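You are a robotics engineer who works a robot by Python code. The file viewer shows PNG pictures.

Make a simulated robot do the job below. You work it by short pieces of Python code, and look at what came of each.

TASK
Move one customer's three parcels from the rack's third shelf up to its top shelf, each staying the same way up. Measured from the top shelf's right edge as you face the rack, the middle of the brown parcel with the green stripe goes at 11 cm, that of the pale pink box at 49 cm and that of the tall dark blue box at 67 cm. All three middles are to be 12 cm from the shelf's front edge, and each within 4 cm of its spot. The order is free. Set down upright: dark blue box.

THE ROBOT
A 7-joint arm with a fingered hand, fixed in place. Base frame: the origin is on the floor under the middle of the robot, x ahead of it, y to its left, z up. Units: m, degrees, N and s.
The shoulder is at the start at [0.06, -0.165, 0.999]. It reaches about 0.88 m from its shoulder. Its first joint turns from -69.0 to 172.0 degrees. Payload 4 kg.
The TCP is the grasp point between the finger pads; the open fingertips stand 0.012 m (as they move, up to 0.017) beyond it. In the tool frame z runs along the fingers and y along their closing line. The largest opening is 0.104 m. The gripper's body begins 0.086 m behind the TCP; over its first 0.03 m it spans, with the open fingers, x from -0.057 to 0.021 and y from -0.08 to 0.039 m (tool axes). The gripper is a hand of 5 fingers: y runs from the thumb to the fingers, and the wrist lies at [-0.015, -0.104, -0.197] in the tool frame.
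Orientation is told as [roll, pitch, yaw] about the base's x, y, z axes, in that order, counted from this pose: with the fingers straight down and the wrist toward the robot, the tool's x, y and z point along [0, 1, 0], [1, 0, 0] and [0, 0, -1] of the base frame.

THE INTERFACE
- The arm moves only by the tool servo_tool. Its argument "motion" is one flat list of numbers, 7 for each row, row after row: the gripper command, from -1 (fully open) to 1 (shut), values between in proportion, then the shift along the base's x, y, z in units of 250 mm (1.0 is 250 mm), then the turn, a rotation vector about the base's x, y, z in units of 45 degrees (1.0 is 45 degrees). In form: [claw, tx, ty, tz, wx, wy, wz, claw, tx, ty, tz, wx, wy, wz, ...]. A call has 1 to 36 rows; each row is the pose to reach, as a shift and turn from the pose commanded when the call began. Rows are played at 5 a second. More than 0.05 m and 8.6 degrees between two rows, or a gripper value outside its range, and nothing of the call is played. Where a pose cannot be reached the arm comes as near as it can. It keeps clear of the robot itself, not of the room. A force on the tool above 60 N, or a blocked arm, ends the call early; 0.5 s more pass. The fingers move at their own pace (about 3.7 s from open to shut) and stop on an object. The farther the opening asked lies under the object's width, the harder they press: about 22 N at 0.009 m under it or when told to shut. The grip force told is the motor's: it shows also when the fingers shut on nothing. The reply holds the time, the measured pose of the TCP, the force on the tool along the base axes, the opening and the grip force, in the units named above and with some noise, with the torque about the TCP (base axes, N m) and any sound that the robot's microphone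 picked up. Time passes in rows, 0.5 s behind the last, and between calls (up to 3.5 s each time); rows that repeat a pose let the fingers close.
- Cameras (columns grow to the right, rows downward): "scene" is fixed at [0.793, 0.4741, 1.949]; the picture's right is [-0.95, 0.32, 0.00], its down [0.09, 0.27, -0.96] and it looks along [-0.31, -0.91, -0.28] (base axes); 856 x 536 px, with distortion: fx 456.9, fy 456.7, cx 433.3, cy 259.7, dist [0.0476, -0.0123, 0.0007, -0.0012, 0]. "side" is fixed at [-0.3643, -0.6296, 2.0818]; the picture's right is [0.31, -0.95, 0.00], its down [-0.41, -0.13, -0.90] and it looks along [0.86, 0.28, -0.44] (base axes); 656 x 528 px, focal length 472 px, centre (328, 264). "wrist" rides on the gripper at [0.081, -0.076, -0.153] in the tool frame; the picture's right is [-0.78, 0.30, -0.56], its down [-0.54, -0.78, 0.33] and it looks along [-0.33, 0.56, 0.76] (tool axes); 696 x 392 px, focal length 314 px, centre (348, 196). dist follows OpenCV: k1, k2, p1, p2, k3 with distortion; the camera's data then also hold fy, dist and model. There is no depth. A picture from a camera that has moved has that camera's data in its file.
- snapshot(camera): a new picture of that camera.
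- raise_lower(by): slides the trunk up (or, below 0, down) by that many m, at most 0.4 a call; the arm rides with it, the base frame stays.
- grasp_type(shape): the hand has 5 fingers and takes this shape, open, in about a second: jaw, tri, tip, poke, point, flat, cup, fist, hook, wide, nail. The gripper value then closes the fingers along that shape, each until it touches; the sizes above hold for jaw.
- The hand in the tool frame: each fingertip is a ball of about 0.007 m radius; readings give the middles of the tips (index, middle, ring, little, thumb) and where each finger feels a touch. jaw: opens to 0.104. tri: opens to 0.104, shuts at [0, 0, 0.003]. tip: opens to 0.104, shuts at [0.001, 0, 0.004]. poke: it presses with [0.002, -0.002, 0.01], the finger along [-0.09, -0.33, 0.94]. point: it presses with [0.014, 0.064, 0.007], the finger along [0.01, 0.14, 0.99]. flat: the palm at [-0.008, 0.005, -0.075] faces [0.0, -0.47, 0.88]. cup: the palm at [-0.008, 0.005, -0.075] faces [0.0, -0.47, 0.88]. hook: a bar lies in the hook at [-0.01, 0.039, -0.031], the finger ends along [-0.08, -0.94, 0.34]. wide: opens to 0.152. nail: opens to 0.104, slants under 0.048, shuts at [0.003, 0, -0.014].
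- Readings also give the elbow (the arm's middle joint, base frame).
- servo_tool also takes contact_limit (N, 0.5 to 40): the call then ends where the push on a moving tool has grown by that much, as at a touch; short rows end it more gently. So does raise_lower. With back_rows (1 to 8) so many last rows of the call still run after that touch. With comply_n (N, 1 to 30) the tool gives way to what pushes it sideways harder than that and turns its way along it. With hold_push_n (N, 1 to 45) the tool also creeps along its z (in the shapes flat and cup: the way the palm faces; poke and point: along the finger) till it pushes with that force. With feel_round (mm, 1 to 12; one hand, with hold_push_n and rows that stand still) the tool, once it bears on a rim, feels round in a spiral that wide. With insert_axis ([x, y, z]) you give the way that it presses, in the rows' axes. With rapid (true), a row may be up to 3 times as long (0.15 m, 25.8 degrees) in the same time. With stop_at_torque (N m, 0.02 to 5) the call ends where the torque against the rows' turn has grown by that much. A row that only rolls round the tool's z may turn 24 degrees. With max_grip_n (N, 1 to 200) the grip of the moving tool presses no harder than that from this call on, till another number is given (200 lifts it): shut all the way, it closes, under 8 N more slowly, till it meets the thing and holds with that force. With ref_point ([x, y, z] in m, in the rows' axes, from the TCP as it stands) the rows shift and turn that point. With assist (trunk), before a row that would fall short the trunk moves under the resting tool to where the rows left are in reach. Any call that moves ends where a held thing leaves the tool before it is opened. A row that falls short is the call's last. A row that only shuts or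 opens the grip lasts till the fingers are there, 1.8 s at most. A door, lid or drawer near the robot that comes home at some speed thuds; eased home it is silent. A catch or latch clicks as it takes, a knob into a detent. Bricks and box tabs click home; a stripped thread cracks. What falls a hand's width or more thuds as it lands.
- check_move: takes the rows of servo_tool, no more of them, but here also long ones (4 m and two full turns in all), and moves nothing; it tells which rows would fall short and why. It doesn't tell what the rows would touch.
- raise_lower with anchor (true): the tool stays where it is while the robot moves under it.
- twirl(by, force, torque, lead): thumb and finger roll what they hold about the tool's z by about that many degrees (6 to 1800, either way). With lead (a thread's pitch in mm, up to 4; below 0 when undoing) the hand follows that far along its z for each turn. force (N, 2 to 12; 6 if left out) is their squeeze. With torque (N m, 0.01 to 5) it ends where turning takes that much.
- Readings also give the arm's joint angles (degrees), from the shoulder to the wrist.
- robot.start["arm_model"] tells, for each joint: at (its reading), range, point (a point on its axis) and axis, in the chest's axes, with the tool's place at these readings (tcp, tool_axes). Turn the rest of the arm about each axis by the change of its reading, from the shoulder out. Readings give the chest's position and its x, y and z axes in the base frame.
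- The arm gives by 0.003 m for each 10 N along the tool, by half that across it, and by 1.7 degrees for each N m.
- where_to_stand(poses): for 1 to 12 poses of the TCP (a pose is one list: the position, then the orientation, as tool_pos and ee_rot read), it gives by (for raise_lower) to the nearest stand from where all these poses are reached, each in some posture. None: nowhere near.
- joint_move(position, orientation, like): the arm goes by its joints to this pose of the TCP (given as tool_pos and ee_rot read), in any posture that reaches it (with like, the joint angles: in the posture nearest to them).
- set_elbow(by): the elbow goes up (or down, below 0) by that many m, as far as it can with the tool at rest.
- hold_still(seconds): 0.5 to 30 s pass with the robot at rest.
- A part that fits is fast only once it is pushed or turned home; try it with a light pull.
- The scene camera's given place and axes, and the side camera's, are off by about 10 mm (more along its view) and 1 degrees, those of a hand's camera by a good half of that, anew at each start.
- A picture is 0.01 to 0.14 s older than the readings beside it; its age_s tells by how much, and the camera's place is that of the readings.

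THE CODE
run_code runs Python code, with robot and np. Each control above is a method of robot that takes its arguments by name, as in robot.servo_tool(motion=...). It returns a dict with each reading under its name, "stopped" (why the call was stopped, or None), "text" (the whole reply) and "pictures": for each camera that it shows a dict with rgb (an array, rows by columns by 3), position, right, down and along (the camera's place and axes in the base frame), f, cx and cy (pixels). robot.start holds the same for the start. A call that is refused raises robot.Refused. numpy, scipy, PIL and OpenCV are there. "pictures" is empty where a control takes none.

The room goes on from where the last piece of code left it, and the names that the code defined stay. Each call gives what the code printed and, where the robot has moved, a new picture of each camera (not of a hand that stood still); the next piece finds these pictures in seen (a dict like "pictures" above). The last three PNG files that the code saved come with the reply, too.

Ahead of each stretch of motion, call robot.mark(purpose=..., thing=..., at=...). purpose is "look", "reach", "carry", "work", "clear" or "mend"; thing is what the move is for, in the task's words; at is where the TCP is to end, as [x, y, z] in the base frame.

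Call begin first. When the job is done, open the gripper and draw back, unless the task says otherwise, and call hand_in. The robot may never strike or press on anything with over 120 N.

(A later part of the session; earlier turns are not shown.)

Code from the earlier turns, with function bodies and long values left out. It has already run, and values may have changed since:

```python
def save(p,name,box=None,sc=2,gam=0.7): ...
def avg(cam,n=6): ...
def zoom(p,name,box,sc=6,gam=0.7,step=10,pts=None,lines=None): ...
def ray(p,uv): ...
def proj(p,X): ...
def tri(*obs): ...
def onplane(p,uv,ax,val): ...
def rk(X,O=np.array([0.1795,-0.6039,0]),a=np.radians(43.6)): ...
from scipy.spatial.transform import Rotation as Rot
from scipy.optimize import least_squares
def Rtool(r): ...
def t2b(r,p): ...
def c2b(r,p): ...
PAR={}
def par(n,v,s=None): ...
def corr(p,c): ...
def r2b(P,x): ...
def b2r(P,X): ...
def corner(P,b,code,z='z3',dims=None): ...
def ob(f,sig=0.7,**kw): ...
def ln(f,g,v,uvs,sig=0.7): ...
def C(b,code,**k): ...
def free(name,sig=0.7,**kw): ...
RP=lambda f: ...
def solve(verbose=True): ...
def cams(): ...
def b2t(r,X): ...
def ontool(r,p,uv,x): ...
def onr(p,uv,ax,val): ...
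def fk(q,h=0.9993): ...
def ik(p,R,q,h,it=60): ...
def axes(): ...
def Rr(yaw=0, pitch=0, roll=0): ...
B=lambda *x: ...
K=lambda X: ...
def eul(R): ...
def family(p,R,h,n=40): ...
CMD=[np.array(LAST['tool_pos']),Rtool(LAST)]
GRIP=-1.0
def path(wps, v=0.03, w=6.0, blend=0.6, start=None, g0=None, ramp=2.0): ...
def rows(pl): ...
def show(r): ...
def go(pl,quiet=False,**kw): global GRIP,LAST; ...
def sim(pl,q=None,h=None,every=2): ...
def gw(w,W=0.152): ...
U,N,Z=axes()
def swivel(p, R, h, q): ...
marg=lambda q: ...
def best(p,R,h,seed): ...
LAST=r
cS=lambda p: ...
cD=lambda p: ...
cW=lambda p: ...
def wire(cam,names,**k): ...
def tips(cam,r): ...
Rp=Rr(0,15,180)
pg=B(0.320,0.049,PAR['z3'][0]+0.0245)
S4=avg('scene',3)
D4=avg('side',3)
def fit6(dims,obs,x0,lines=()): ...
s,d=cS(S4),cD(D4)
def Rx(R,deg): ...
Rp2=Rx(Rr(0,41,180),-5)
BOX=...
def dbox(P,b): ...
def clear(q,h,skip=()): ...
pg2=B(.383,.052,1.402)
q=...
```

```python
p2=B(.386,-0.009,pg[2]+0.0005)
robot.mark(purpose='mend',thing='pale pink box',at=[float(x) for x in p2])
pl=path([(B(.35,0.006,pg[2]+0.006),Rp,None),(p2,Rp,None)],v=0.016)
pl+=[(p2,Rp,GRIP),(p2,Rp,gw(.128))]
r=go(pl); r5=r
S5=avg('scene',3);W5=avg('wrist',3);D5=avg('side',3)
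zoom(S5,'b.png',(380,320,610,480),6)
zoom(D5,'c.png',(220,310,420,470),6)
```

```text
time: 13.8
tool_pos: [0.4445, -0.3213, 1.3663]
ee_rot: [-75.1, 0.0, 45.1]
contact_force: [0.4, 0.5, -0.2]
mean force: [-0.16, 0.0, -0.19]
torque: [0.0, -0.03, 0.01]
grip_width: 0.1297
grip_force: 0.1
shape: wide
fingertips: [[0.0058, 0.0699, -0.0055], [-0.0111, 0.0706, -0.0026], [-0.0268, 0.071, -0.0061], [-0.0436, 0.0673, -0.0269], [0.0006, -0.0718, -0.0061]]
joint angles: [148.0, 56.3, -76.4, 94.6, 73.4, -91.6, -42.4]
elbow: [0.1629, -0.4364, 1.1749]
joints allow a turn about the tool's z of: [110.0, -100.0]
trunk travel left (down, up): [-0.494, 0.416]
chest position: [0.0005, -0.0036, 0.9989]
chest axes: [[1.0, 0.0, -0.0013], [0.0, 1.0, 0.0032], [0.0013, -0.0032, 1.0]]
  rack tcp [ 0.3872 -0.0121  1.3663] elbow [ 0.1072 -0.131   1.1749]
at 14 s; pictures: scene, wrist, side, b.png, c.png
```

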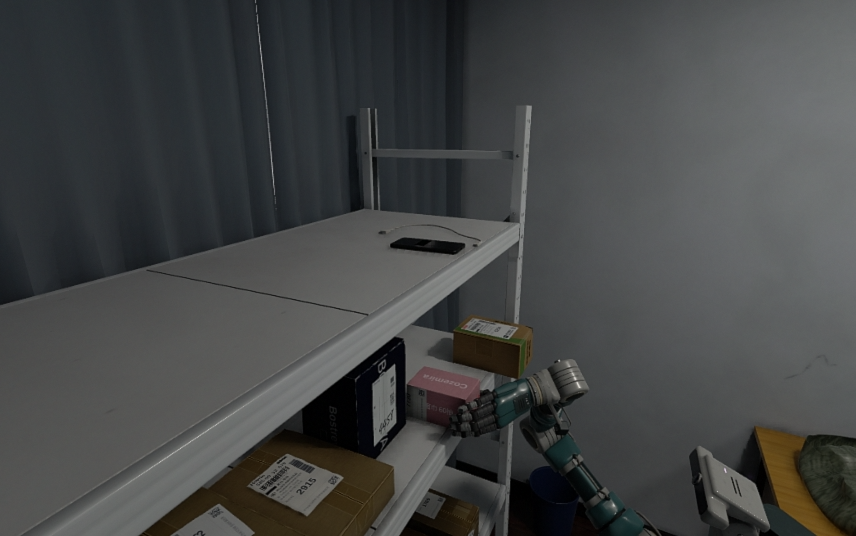

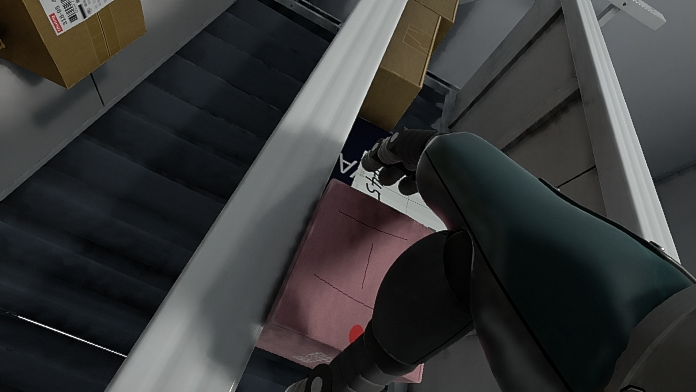

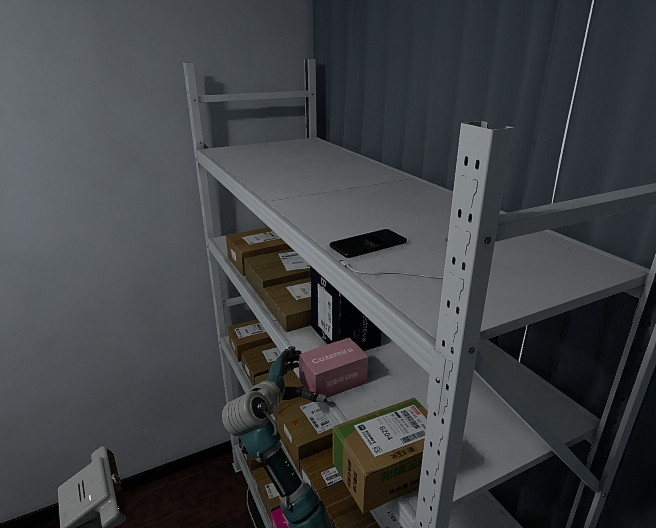

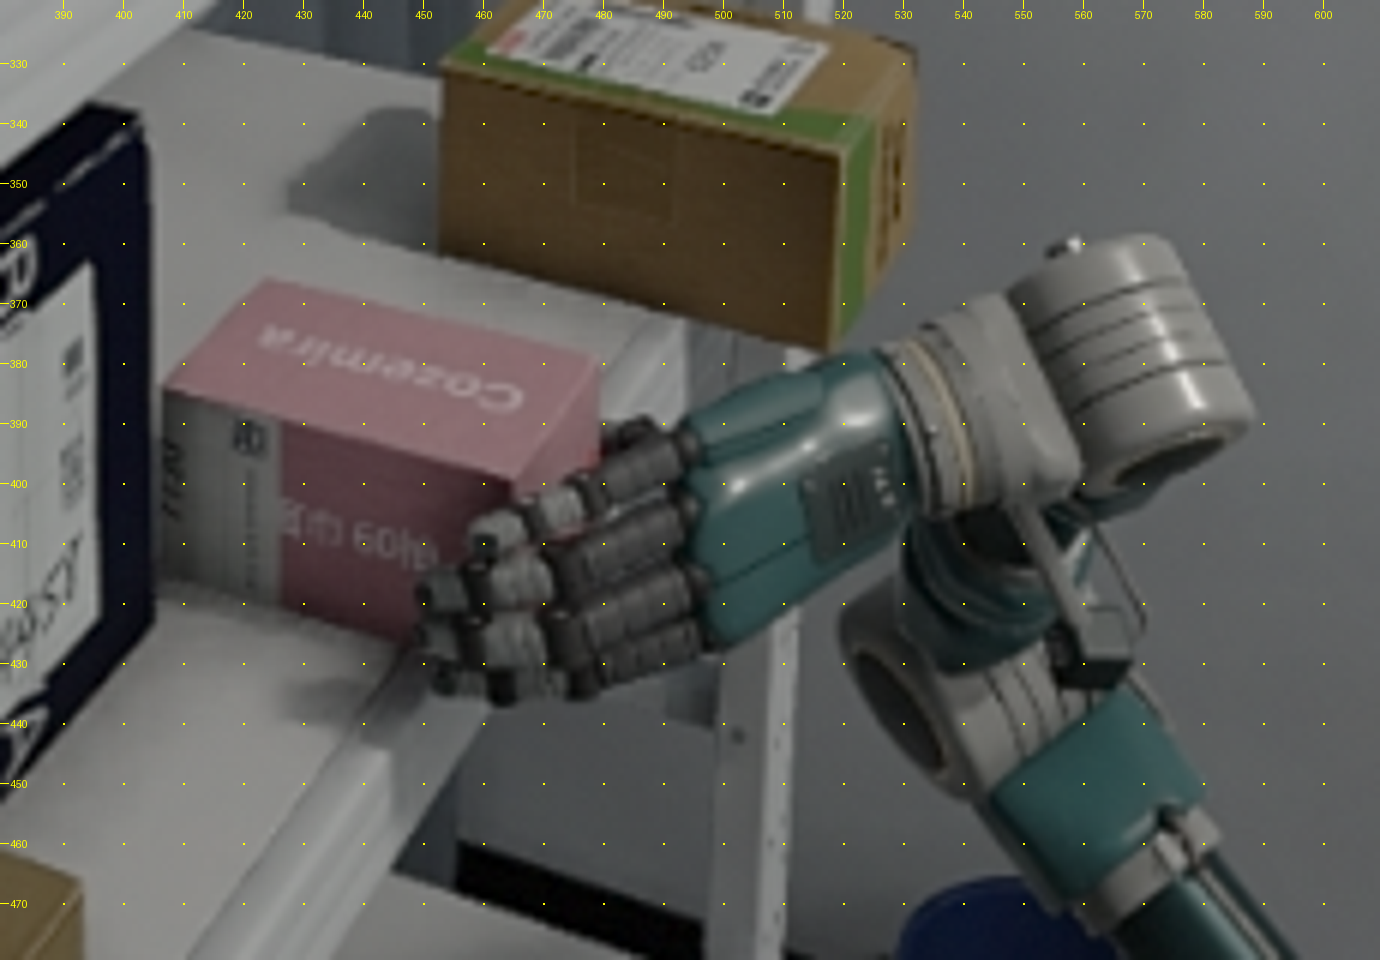

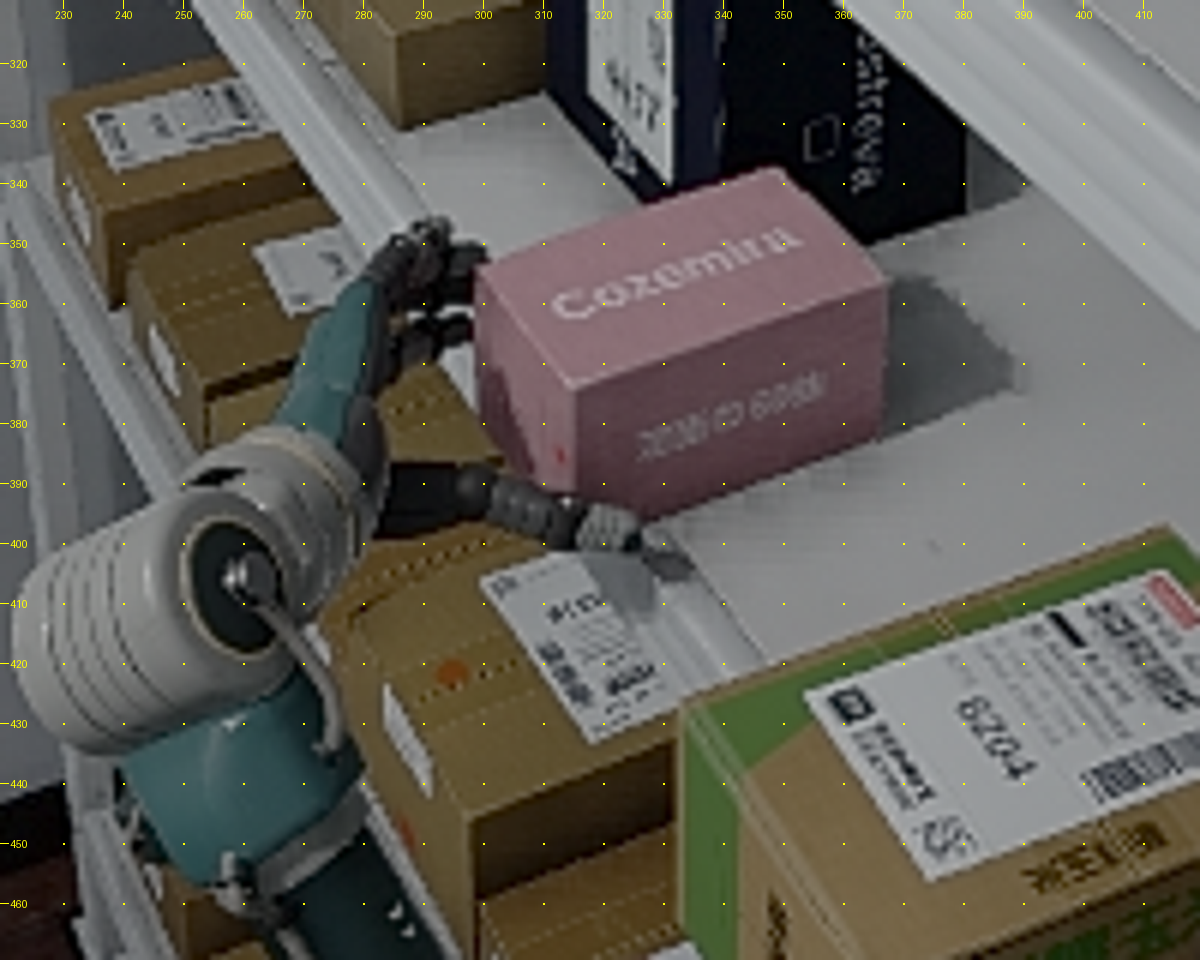

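```python
s,d=cS(S5),cD(D5)
x=fit6(PAR['pinkD'],[(s,'TBR',(423.5,365.5)),(s,'TFR',(479.5,378.5)),(s,'TBL',(406,383.5)),(s,'TFL',(465,399)),(s,'BBL',(406.5,416)),(d,'TFL',(299,353.5)),(d,'TFR',(315.3,374)),(d,'TBL',(349,337)),(d,'TBR',(367.5,355.5)),(d,'BBR',(366.3,382.7))],[.38,.04,1.38])
assert abs(x[0]-.381)<.008 and abs(x[1]-.042)<.008
pg2=B(x[0]+0.002,x[1]+0.010+0.003,1.402)
robot.mark(purpose='reach',thing='pale pink box',at=[float(v) for v in pg2])
pl=path([(B(x[0]+.003,-0.008,1.412),Rx(Rr(0,34,180),-3),gw(.128)),(pg2+0.012*Z-0.010*N,Rp2,gw(.125)),(pg2,Rp2,gw(.125))],v=0.02,w=6,blend=0.4)
pl+= [(pg2,Rp2,gw(.125)),(pg2,Rp2,gw(.070))]+[(pg2,Rp2,gw(.070))]*2
r=go(pl); r6=r
S6=avg('scene',3);W6=avg('wrist',3);D6=avg('side',3)
zoom(S6,'b.png',(380,300,610,460),6)
zoom(D6,'c.png',(240,290,440,450),6)
```

```text
centre [0.3816 0.0445 1.3791] rot(u,n,z) [-0.2489  0.0826 -1.1675] rms 0.2899290795027346
  BFL [ 0.4226 -0.0246  1.3406]
  BFR [ 0.3379 -0.0229  1.3408]
  BBL [0.4253 0.1116 1.3401]
  BBR [0.3406 0.1133 1.3402]
time: 17.8
tool_pos: [0.4891, -0.3688, 1.4034]
ee_rot: [-48.9, -4.0, 49.3]
contact_force: [0.3, -1.7, 7.3]
mean force: [0.21, -0.68, 3.98]
torque: [0.38, -0.02, 0.07]
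grip_width: 0.0925
grip_force: 21.4
shape: wide
fingertips: [[0.0036, 0.0617, 0.001], [-0.0107, 0.0484, 0.0056], [-0.027, 0.0506, -0.0003], [-0.0433, 0.0513, -0.0159], [-0.0005, -0.0525, 0.0031]]
touch: [[0.0087, 0.0447, -0.0284], [-0.011, 0.0428, 0.0046], -, -, [0.0037, -0.0419, -0.0312]]
joint angles: [148.8, 39.1, -73.1, 44.7, 82.7, -99.1, -56.9]
elbow: [0.1975, -0.3625, 1.2378]
joints allow a turn about the tool's z of: [180.0, -20.0]
trunk travel left (down, up): [-0.494, 0.416]
chest position: [0.0001, -0.0037, 0.9989]
chest axes: [[1.0, 0.0, -0.0009], [0.0, 1.0, 0.0033], [0.0009, -0.0033, 1.0]]
  rack tcp [0.3849 0.053  1.4034] elbow [ 0.1841 -0.1585  1.2378]
at 18 s; pictures: scene, wrist, side, b.png, c.png
```

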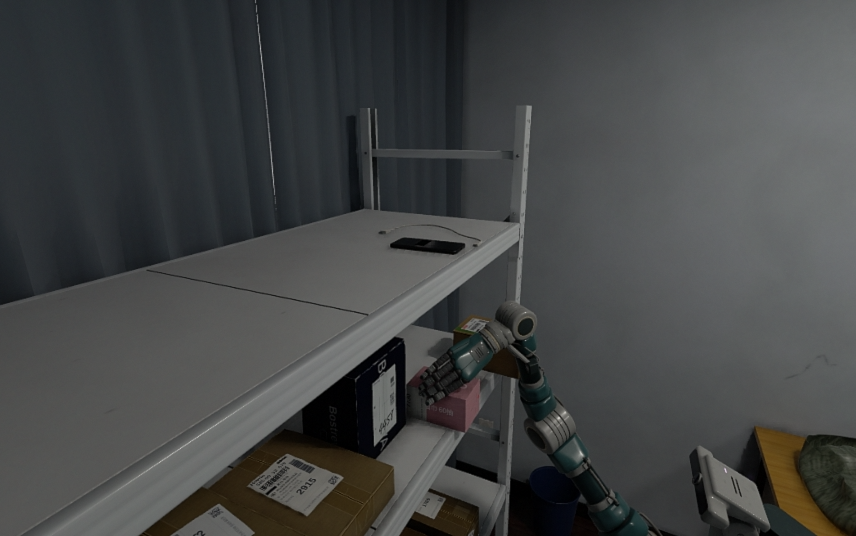

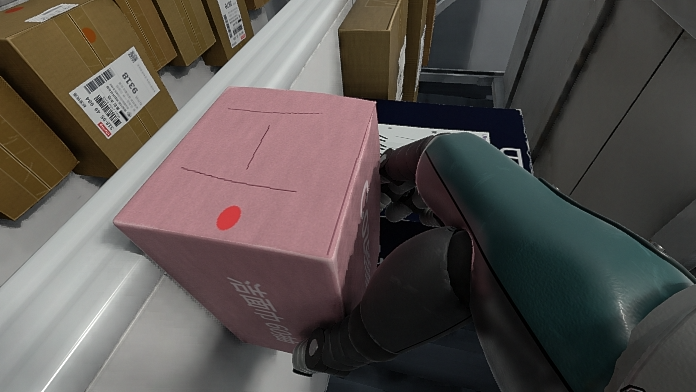

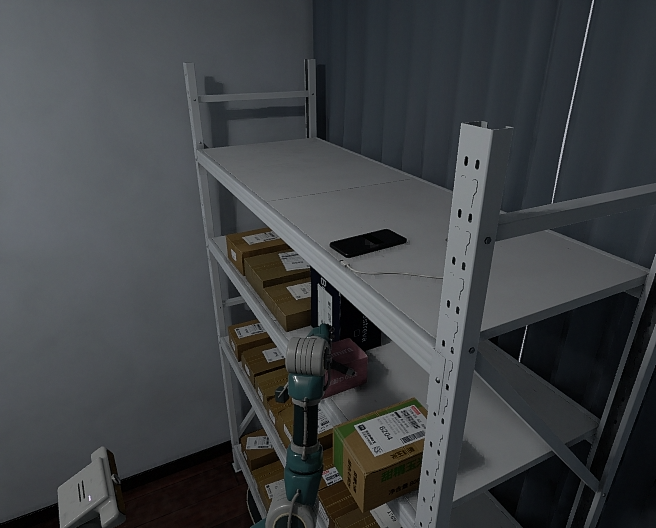

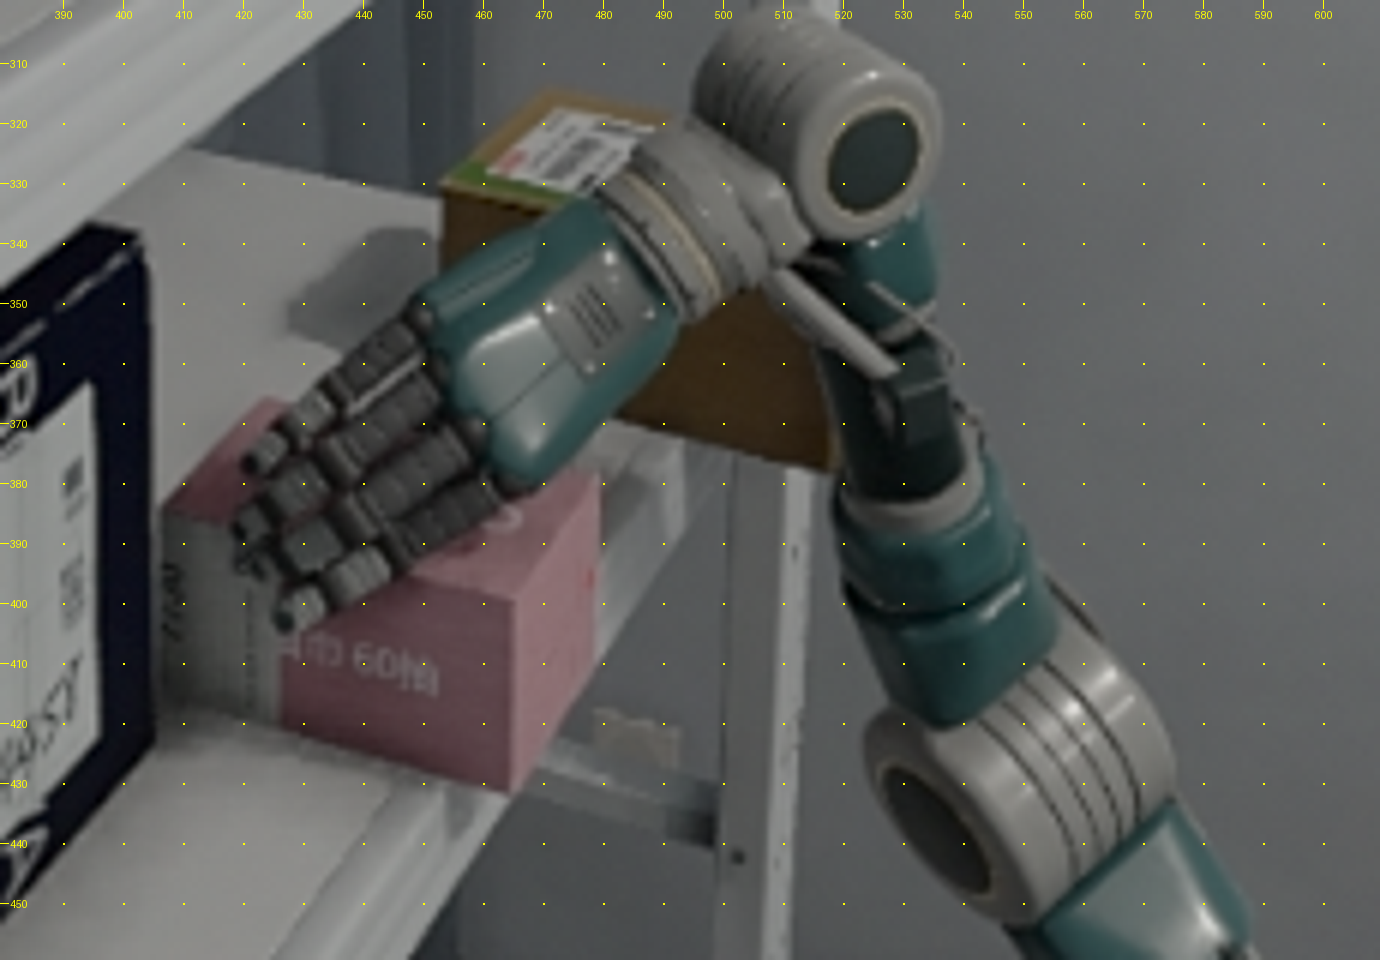

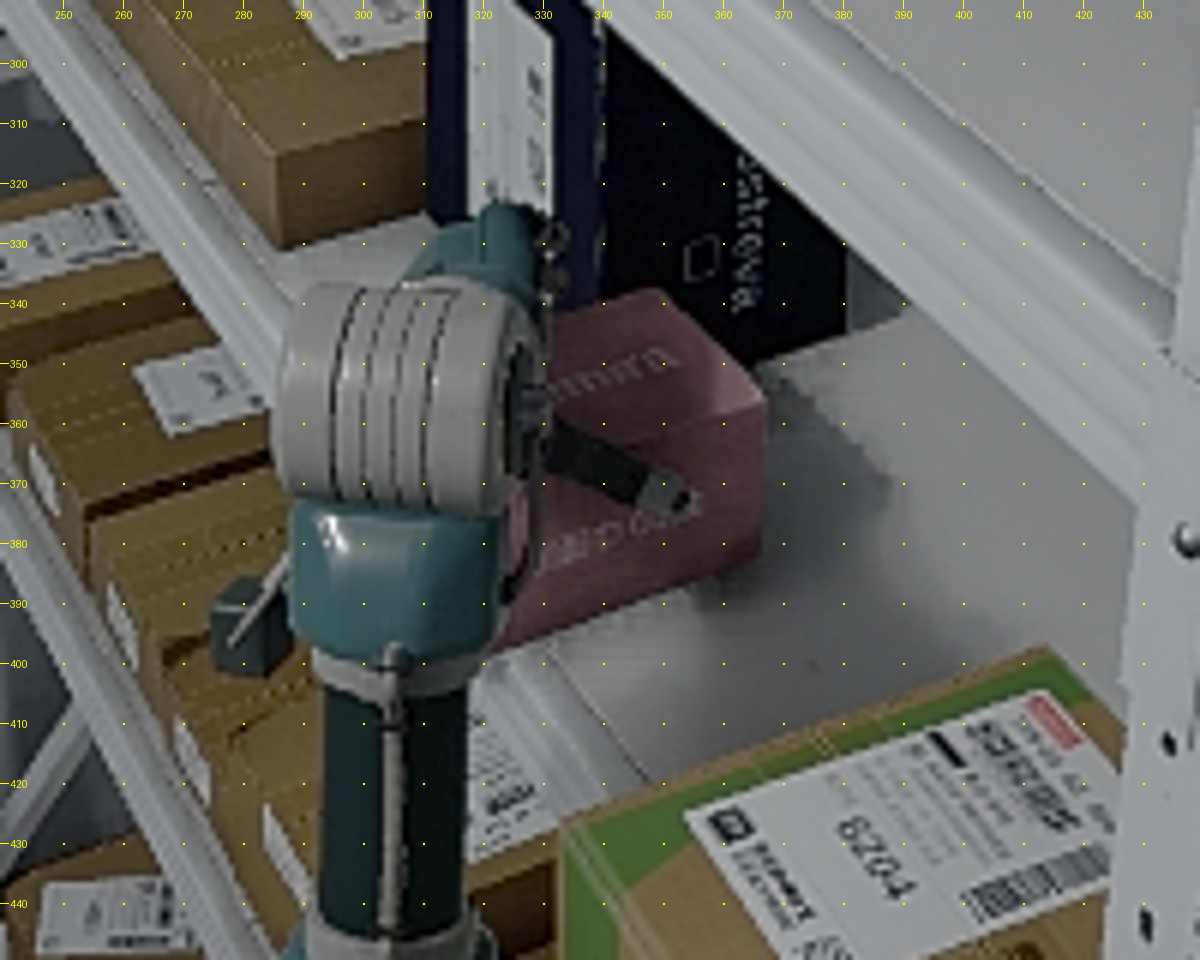

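```python
pink_goal=B(0.49,0.133,PAR['z4'][0]+0.062)
robot.mark(purpose='carry',thing='pale pink box',at=[float(v) for v in pink_goal])
p1=pg2+0.022*Z-0.008*N
pl=path([(p1,Rp2,None)],v=0.010); pl+=[pl[-1]]*3
r=go(pl); r7=r
S7=avg('scene',3);W7=avg('wrist',3);D7=avg('side',3)
zoom(S7,'b.png',(380,300,610,460),6)
zoom(D7,'c.png',(240,290,440,450),6)
```

```text
time: 19.9
tool_pos: [0.4835, -0.3657, 1.4261]
ee_rot: [-49.3, -3.7, 49.0]
contact_force: [1.7, -2.4, 4.6]
mean force: [0.16, -0.62, 0.53]
torque: [0.13, -0.1, -0.03]
grip_width: 0.0694
grip_force: 16.2
shape: wide
fingertips: [[0.0039, 0.0489, 0.0033], [-0.0108, 0.0327, 0.0028], [-0.0275, 0.0393, -0.0002], [-0.0416, 0.0409, -0.012], [-0.0019, -0.0387, 0.0044]]
touch: [[0.0067, 0.0519, 0.009], -, -, -, [-0.0016, -0.0341, 0.0049]]
joint angles: [151.4, 34.2, -73.3, 36.4, 81.1, -99.9, -60.6]
elbow: [0.1954, -0.3415, 1.2592]
joints allow a turn about the tool's z of: [170.0, -10.0]
trunk travel left (down, up): [-0.494, 0.416]
chest position: [0.0003, -0.0036, 0.9991]
chest axes: [[1.0, -0.0002, -0.0011], [0.0002, 1.0, 0.0032], [0.0011, -0.0032, 1.0]]
  rack tcp [0.3832 0.0469 1.4261] elbow [ 0.1975 -0.1747  1.2592]
at 20 s; pictures: scene, wrist, side, b.png, c.png
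```

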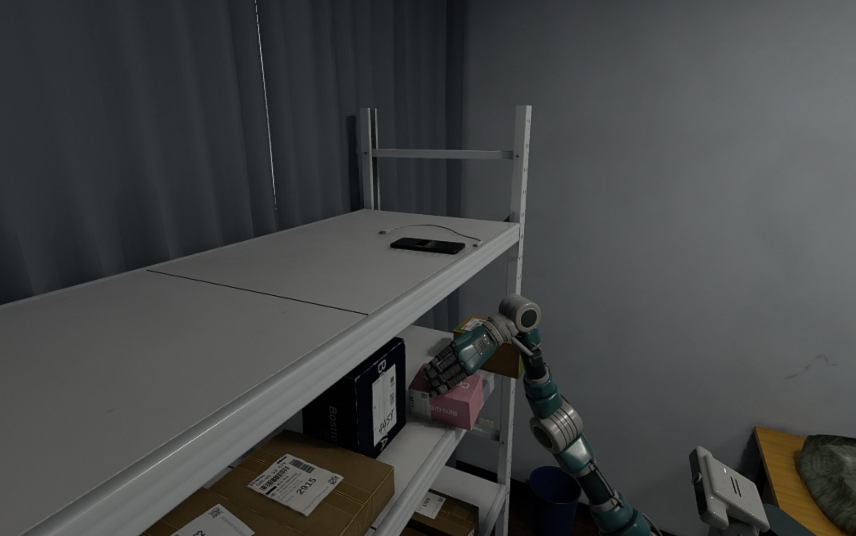

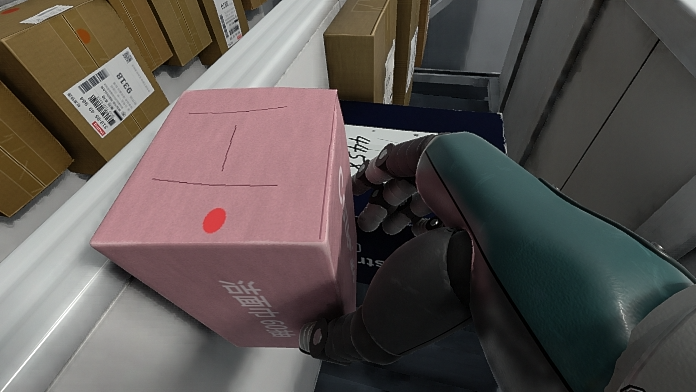

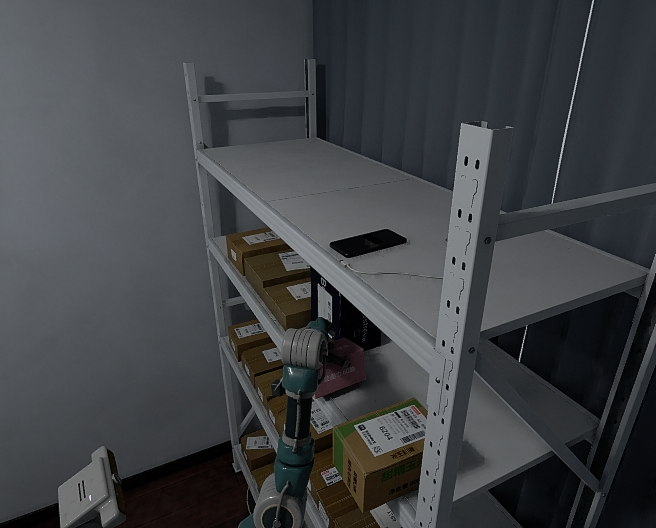

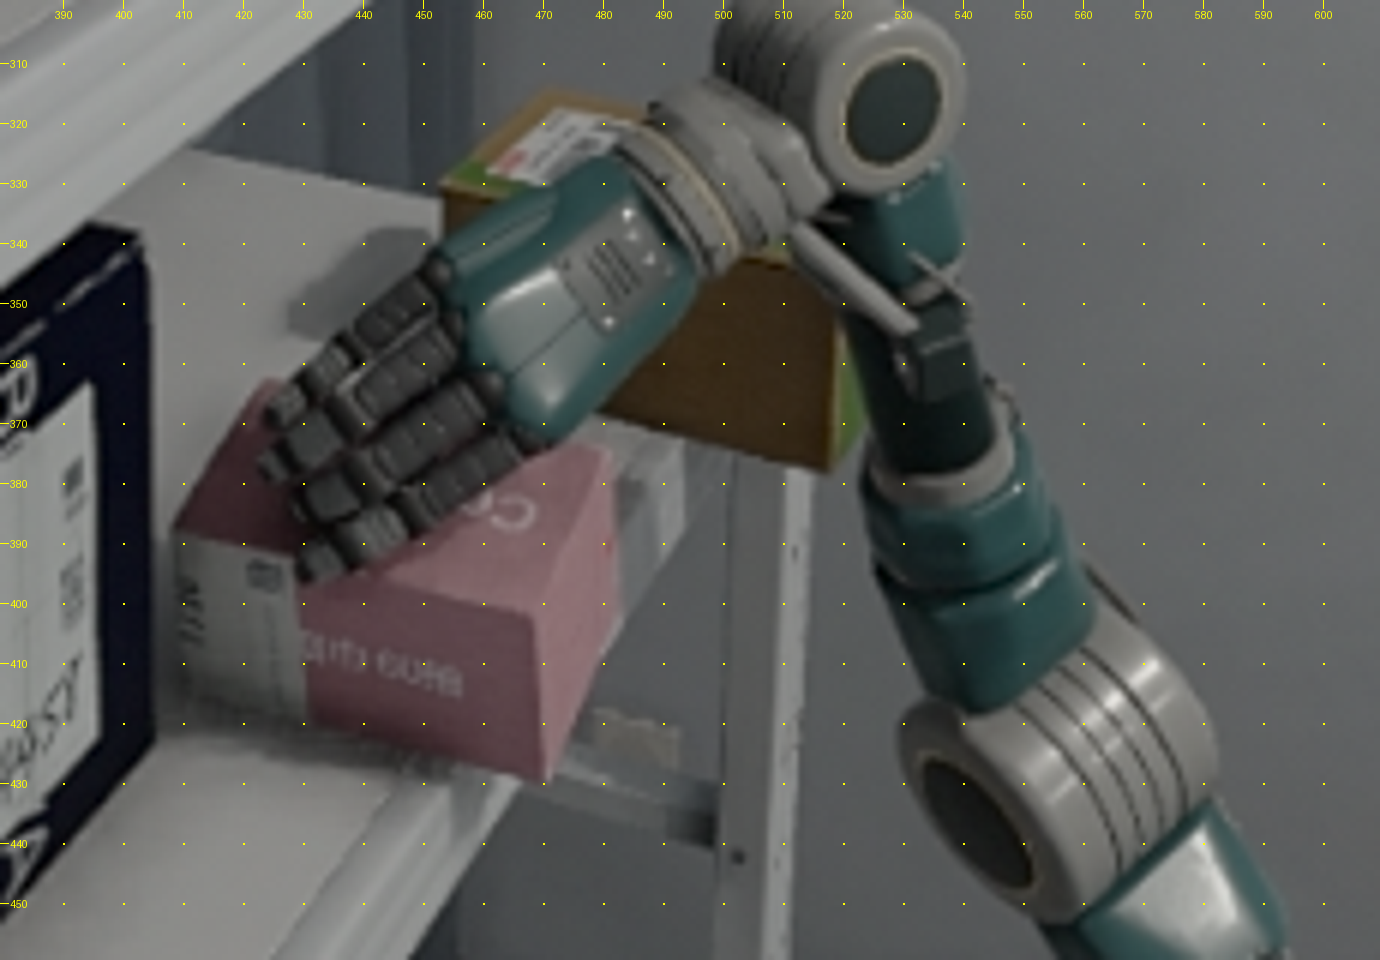

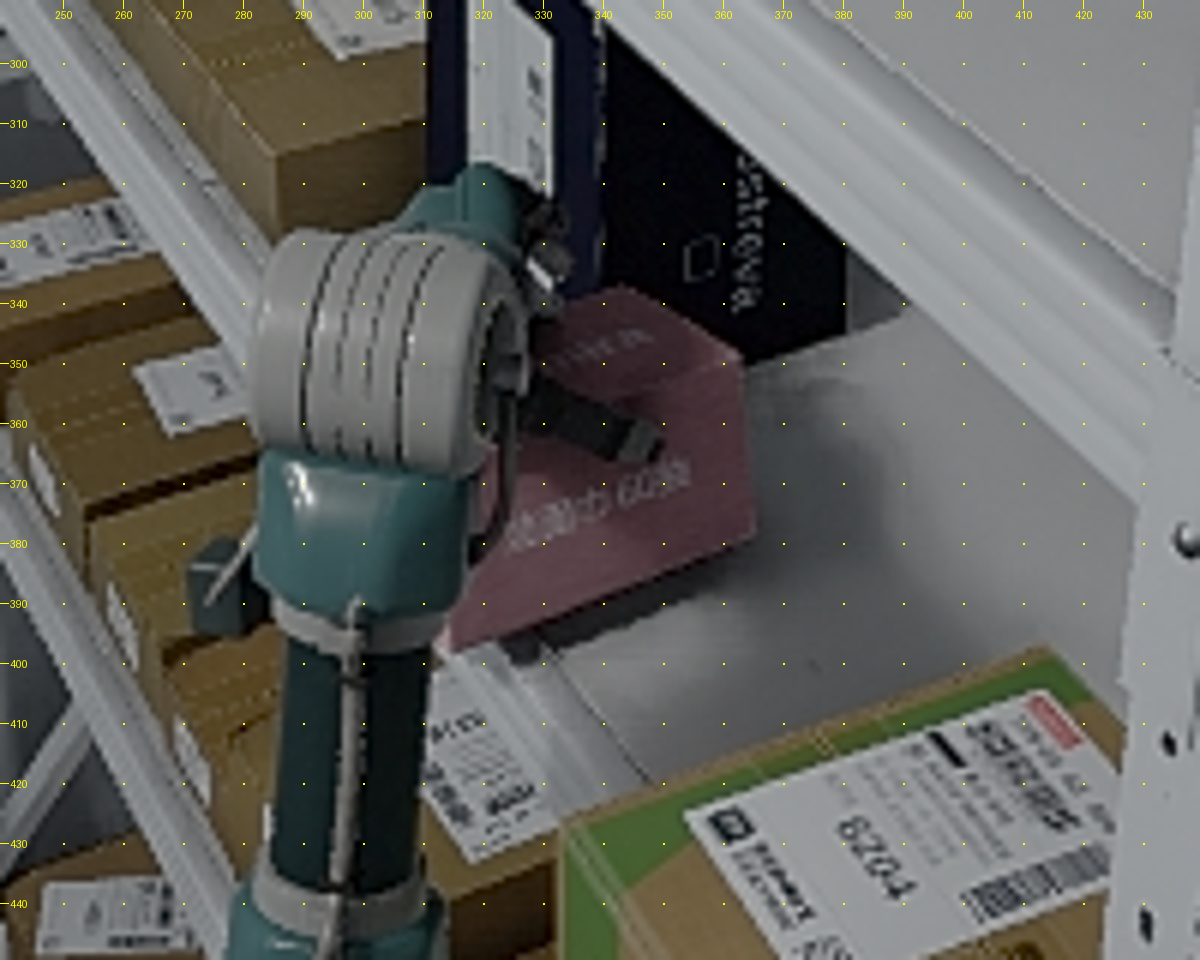

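```python
s,d=cS(S7),cD(D7)
x=fit6(PAR['pinkD'],[(s,'TBR',(424,362.5)),(s,'TFR',(480.5,374.5)),(s,'TBL',(408,387.5)),(s,'TFL',(468.5,402)),(s,'BFL',(471,430)),(d,'TBL',(343,337)),(d,'TBR',(363.5,349)),(d,'BBR',(365.5,379)),(d,'BFR',(314,398.5))],[.38,.04,1.38])
for yaw in(0,15):
  Rd=Rr(yaw,0,-90); q=np.array(LAST['joint angles'])
  pl=path([(B(.385,-.06,1.40),Rr(yaw,15,-130),None),(B(.385,-.055,1.38),Rd,None),(B(.385,-.016,1.38),Rd,None),(B(.40,-.15,1.40),Rd,None)])
  print('yaw',yaw); q=sim(pl,every=4)
  print(robot.check_move(motion=rows(pl))['text'])
  for nm,pp,h in [('up',(.40,-.15,1.80),1.4),('place',(.49,-.016,1.742),1.4),('push',(.49,.05,1.742),1.4)]:
    q,e=ik(B(pp),Rd,q,h); print(nm,np.round(q),round(e,4),clear(q,h))
```

```text
centre [0.3819 0.0365 1.3869] rot(u,n,z) [-0.3866 11.4721 -2.8339] rms 0.3496701514925131
  BFL [ 0.4124 -0.0338  1.3414]
  BFR [ 0.3295 -0.0295  1.3582]
  BBL [0.419  0.1023 1.3398]
  BBR [0.3361 0.1065 1.3566]
yaw 0
0 [151.  36. -73.  39.  81. -99. -59.] e0.0002 tcp [0.384 0.047 1.423] elb [ 0.19 -0.17  1.25] wr [ 0.26 -0.09  1.55] max n 0.060
4 [148.  51. -72.  78.  73. -89. -27.] e0.0000 tcp [0.384 0.004 1.414] elb [ 0.13 -0.14  1.2 ] wr [ 0.26 -0.17  1.49] max n 0.023
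8 [148.  57. -74. 103.  54. -89.   1.] e0.0000 tcp [ 0.385 -0.042  1.404] elb [ 0.11 -0.13  1.17] wr [ 0.29 -0.24  1.41] max n -0.022
12 [144.  59. -77. 117.  32. -92.  25.] e0.0000 tcp [ 0.385 -0.058  1.393] elb [ 0.1  -0.12  1.16] wr [ 0.32 -0.27  1.34] max n -0.047
16 [137.  60. -80. 124.   9. -97.  47.] e0.0000 tcp [ 0.385 -0.055  1.383] elb [ 0.11 -0.11  1.14] wr [ 0.36 -0.26  1.29] max n -0.057
20 [ 137.   57.  -81.  124.    4. -101.   51.] e0.0000 tcp [ 0.39  -0.065  1.387] elb [ 0.13 -0.11  1.15] wr [ 0.38 -0.26  1.28] max n -0.070
24 [ 144.   46.  -79.  125.    9. -115.   48.] e0.0001 tcp [ 0.4  -0.15  1.4 ] elb [ 0.16 -0.13  1.21] wr [ 0.39 -0.35  1.3 ] max n -0.155
every row is in reach
fingertips at the last pose, as now bent (base frame): [[0.36, -0.213, 1.449], [0.349, -0.223, 1.433], [0.335, -0.232, 1.44], [0.316, -0.234, 1.441], [0.355, -0.217, 1.361]]
up [ 145.   46.  -80.  125.   10. -115.   49.] 0.0002 (0.079, 'elbow', 'beam4')
place [ 129.   48.  -91.  115.   -7. -101.   64.] 0.0 (0.049, 'elbow', 'brown')
push [126.  51. -93. 107.  -9. -91.  68.] 0.0001 (0.027, 'elbow', 'brown')
yaw 15
0 [151.  36. -73.  39.  81. -99. -59.] e0.0002 tcp [0.384 0.046 1.423] elb [ 0.19 -0.17  1.25] wr [ 0.26 -0.09  1.55] max n 0.059
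4 [146.  54. -69.  79.  77. -87. -28.] e0.0000 tcp [ 0.384 -0.002  1.413] elb [ 0.12 -0.13  1.18] wr [ 0.24 -0.16  1.48] max n 0.011
8 [144.  63. -68. 106.  60. -79.   1.] e0.0000 tcp [ 0.385 -0.052  1.401] elb [ 0.08 -0.12  1.14] wr [ 0.25 -0.23  1.39] max n -0.043
12 [138.  67. -69. 120.  38. -77.  30.] e0.0000 tcp [ 0.385 -0.058  1.391] elb [ 0.07 -0.11  1.11] wr [ 0.28 -0.24  1.33] max n -0.051
16 [131.  68. -71. 126.  14. -83.  55.] e0.0000 tcp [ 0.385 -0.047  1.381] elb [ 0.08 -0.1   1.1 ] wr [ 0.32 -0.23  1.28] max n -0.044
20 [134.  61. -70. 128.  15. -93.  54.] e0.0000 tcp [ 0.394 -0.093  1.392] elb [ 0.11 -0.1   1.13] wr [ 0.33 -0.28  1.29] max n -0.090
23 [ 139.   53.  -68.  129.   18. -103.   52.] e0.0001 tcp [ 0.4  -0.15  1.4 ] elb [ 0.14 -0.12  1.17] wr [ 0.33 -0.34  1.3 ] max n -0.147
every row is in reach
fingertips at the last pose, as now bent (base frame): [[0.36, -0.211, 1.449], [0.351, -0.224, 1.433], [0.341, -0.236, 1.44], [0.323, -0.243, 1.441], [0.357, -0.216, 1.361]]
up [ 139.   53.  -68.  129.   18. -103.   52.] 0.0 (0.078, 'elbow', 'brown')
place [122.  56. -79. 120.  -3. -87.  66.] 0.0 (0.003, 'elbow', 'brown')
push [119.  59. -81. 112.  -6. -75.  70.] 0.0001 (-0.015, 'elbow', 'brown')
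at 20 s; pictures: scene, wrist, side
```

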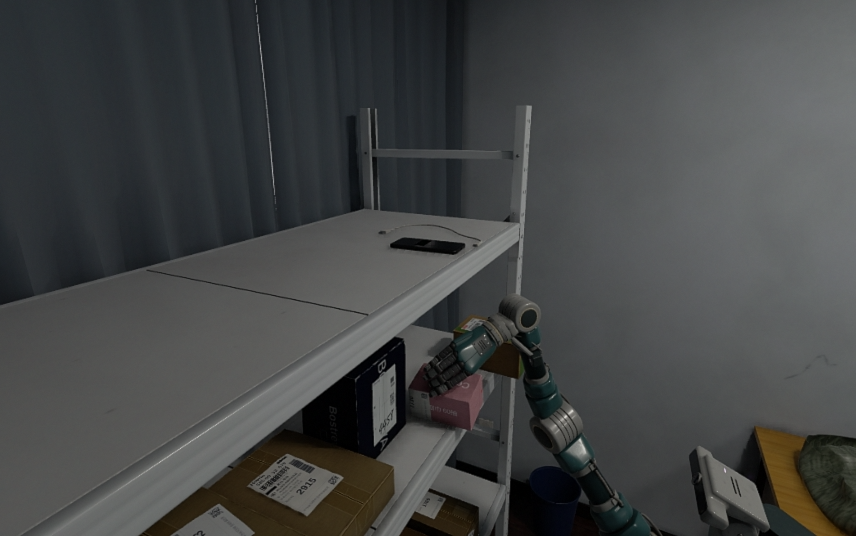

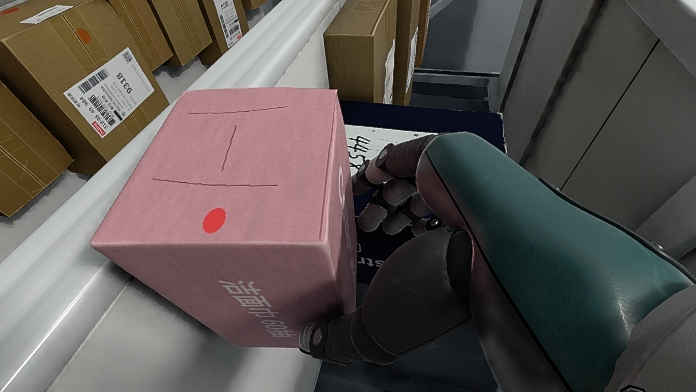

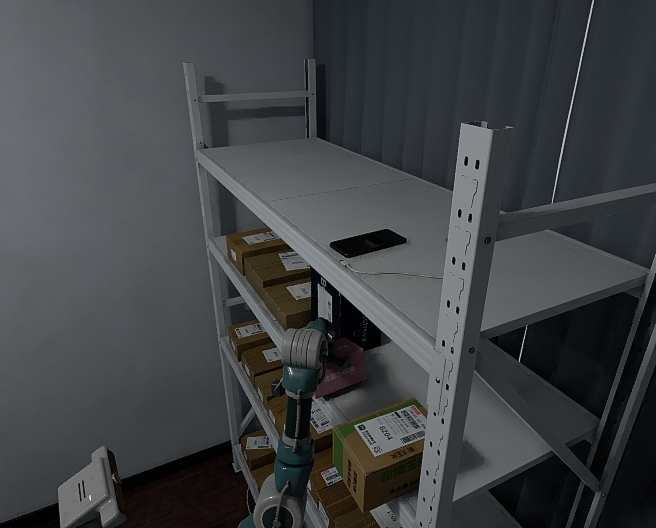

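```python
def about(p,R,c,rv):
    Q=Rot.from_rotvec(rv).as_matrix(); return c+Q@(p-c),Q@R
c=B(.416,.04,1.341)
rv=N*np.radians(9.5)
assert (Rot.from_rotvec(rv).apply(-U))[2]<0
pa,Ra=about(CMD[0],CMD[1],c,rv)
robot.mark(purpose='mend',thing='pale pink box',at=[float(v) for v in pa])
pl=path([(pa,Ra,None)],v=0.01,w=4); pl+=[(pa,Ra,GRIP),(pa,Ra,gw(.115))]
sim(pl)
r=go(pl); r8=r
S8=avg('scene',3);D8=avg('side',3)
zoom(S8,'b.png',(380,300,610,460),6)
zoom(D8,'c.png',(240,290,440,450),6)
for h in(0.8,0.9,1.0):
  for yaw in(0,-15):
    q=np.array([137,60,-80,124,9,-97,47.]);print('h',h,'yaw',yaw)
    for nm,pp,hh in [('grasp',(.11,-.05,1.387),h),('out',(.13,-.19,1.40),h),('place',(.09,-.04,1.75),h+.38),('push',(.09,.025,1.74),h+.38)]:
        q,e=ik(B(pp),Rr(yaw,0,-90),q,hh); print('  ',nm,np.round(q),round(e,4),np.round(K(fk(q,hh)[2][3]),2),clear(q,hh,skip=['brown']))
```

```text
0 [151.  35. -73.  36.  81. -99. -61.] e0.0001 tcp [0.383 0.05  1.423] elb [ 0.2  -0.17  1.26] wr [ 0.26 -0.08  1.56] max n 0.062
2 [149.  41. -71.  45.  83. -97. -55.] e0.0000 tcp [0.375 0.05  1.42 ] elb [ 0.17 -0.16  1.24] wr [ 0.24 -0.08  1.54] max n 0.062
4 [148.  44. -70.  49.  83. -95. -52.] e0.0000 tcp [0.37  0.05  1.418] elb [ 0.16 -0.15  1.22] wr [ 0.23 -0.08  1.53] max n 0.062
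6 [148.  44. -70.  49.  83. -95. -52.] e0.0000 tcp [0.37  0.05  1.418] elb [ 0.16 -0.15  1.22] wr [ 0.23 -0.08  1.53] max n 0.062
time: 22.6
tool_pos: [0.4744, -0.3749, 1.4181]
ee_rot: [-49.8, -12.6, 49.1]
contact_force: [0.2, -0.5, -0.6]
mean force: [-0.35, -0.5, 1.98]
torque: [0.03, -0.05, -0.01]
grip_width: 0.1126
grip_force: 0.1
shape: wide
fingertips: [[0.0064, 0.0616, 0.0012], [-0.0113, 0.0648, 0.0009], [-0.0274, 0.0655, -0.0017], [-0.0422, 0.0619, -0.0238], [-0.0001, -0.0652, -0.0015]]
joint angles: [150.2, 43.7, -73.0, 50.3, 85.6, -94.5, -50.8]
elbow: [0.1844, -0.386, 1.2271]
joints allow a turn about the tool's z of: [180.0, -20.0]
trunk travel left (down, up): [-0.494, 0.416]
chest position: [0.0008, -0.0038, 0.9987]
chest axes: [[1.0, 0.0001, -0.0015], [-0.0001, 1.0, 0.0034], [0.0015, -0.0034, 1.0]]
  rack tcp [0.3702 0.0469 1.4181] elbow [ 0.1582 -0.1512  1.2271]
h 0.8 yaw 0
   grasp [162.  61. -65.  83.  30. -72.   9.] 0.0 [ 0.06 -0.16  0.98] (0.111, 'elbow', 'post')
   out [170.  49. -62.  87.  28. -92.   9.] 0.0 [ 0.08 -0.2   1.04] (0.161, 'elbow', 'post')
   place [159.  64. -61.  85.  31. -72.   7.] 0.0 [ 0.05 -0.15  1.34] (0.082, 'elbow', 'shelf3')
   push [153.  67. -62.  81.  31. -62.   7.] 0.0001 [ 0.05 -0.14  1.32] (0.066, 'flange', 'beam4')
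h 0.8 yaw -15
   grasp [161.  59. -71.  86.  15. -76.  11.] 0.0 [ 0.07 -0.16  0.98] (0.114, 'elbow', 'post')
   out [170.  47. -69.  89.  16. -94.   7.] 0.0 [ 0.08 -0.2   1.04] (0.165, 'elbow', 'post')
   place [159.  63. -69.  88.  16. -75.  10.] 0.0 [ 0.06 -0.15  1.34] (0.082, 'elbow', 'shelf3')
   push [155.  66. -70.  84.  14. -66.  14.] 0.0001 [ 0.05 -0.14  1.32] (0.066, 'flange', 'beam4')
h 0.9 yaw 0
   grasp [156.  77. -65. 106.  32. -76.  17.] 0.0 [ 0.02 -0.14  0.99] (0.077, 'elbow', 'post')
   out [ 167.   62.  -61.  110.   33. -100.   16.] 0.0 [ 0.04 -0.17  1.07] (0.113, 'elbow', 'post')
   place [153.  81. -62. 107.  34. -73.  15.] 0.0 [ 0.01 -0.15  1.35] (0.074, 'elbow', 'shelf3')
   push [148.  85. -65. 102.  32. -62.  18.] 0.0001 [-0.   -0.15  1.32] (0.066, 'flange', 'beam4')
h 0.9 yaw -15
   grasp [155.  74. -70. 108.  16. -82.  18.] 0.0001 [ 0.03 -0.14  1.  ] (0.078, 'elbow', 'post')
   out [ 166.   59.  -66.  113.   19. -105.   11.] 0.0 [ 0.05 -0.17  1.09] (0.118, 'elbow', 'post')
   place [153.  79. -68. 110.  18. -79.  17.] 0.0 [ 0.01 -0.14  1.36] (0.071, 'elbow', 'shelf3')
   push [148.  82. -71. 105.  14. -69.  22.] 0.0001 [ 0.01 -0.14  1.34] (0.066, 'flange', 'beam4')
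h 1.0 yaw 0
   grasp [150.  95. -64. 124.  34. -73.  25.] 0.0 [-0.02 -0.17  1.  ] (0.09, 'elbow', 'post')
   out [ 160.   75.  -53.  130.   40. -106.   21.] 0.0001 [ 0.01 -0.15  1.1 ] (0.086, 'elbow', 'post')
   place [145. 100. -60. 124.  37. -68.  25.] 0.0 [-0.04 -0.18  1.35] (0.105, 'elbow', 'post')
   push [142. 103. -68. 119.  30. -56.  30.] 0.0002 [-0.04 -0.19  1.34] (0.066, 'flange', 'beam4')
h 1.0 yaw -15
   grasp [150.  90. -71. 127.  17. -83.  26.] 0.0 [-0.01 -0.15  1.02] (0.08, 'elbow', 'post')
   out [ 161.   71.  -62.  133.   24. -113.   16.] 0.0001 [ 0.03 -0.15  1.13] (0.089, 'elbow', 'post')
   place [147.  96. -68. 128.  18. -79.  26.] 0.0 [-0.03 -0.17  1.37] (0.092, 'elbow', 'post')
   push [142.  99. -74. 122.  11. -68.  33.] 0.0001 [-0.03 -0.18  1.36] (0.066, 'flange', 'beam4')
at 23 s; pictures: scene, wrist, side, b.png, c.png
```

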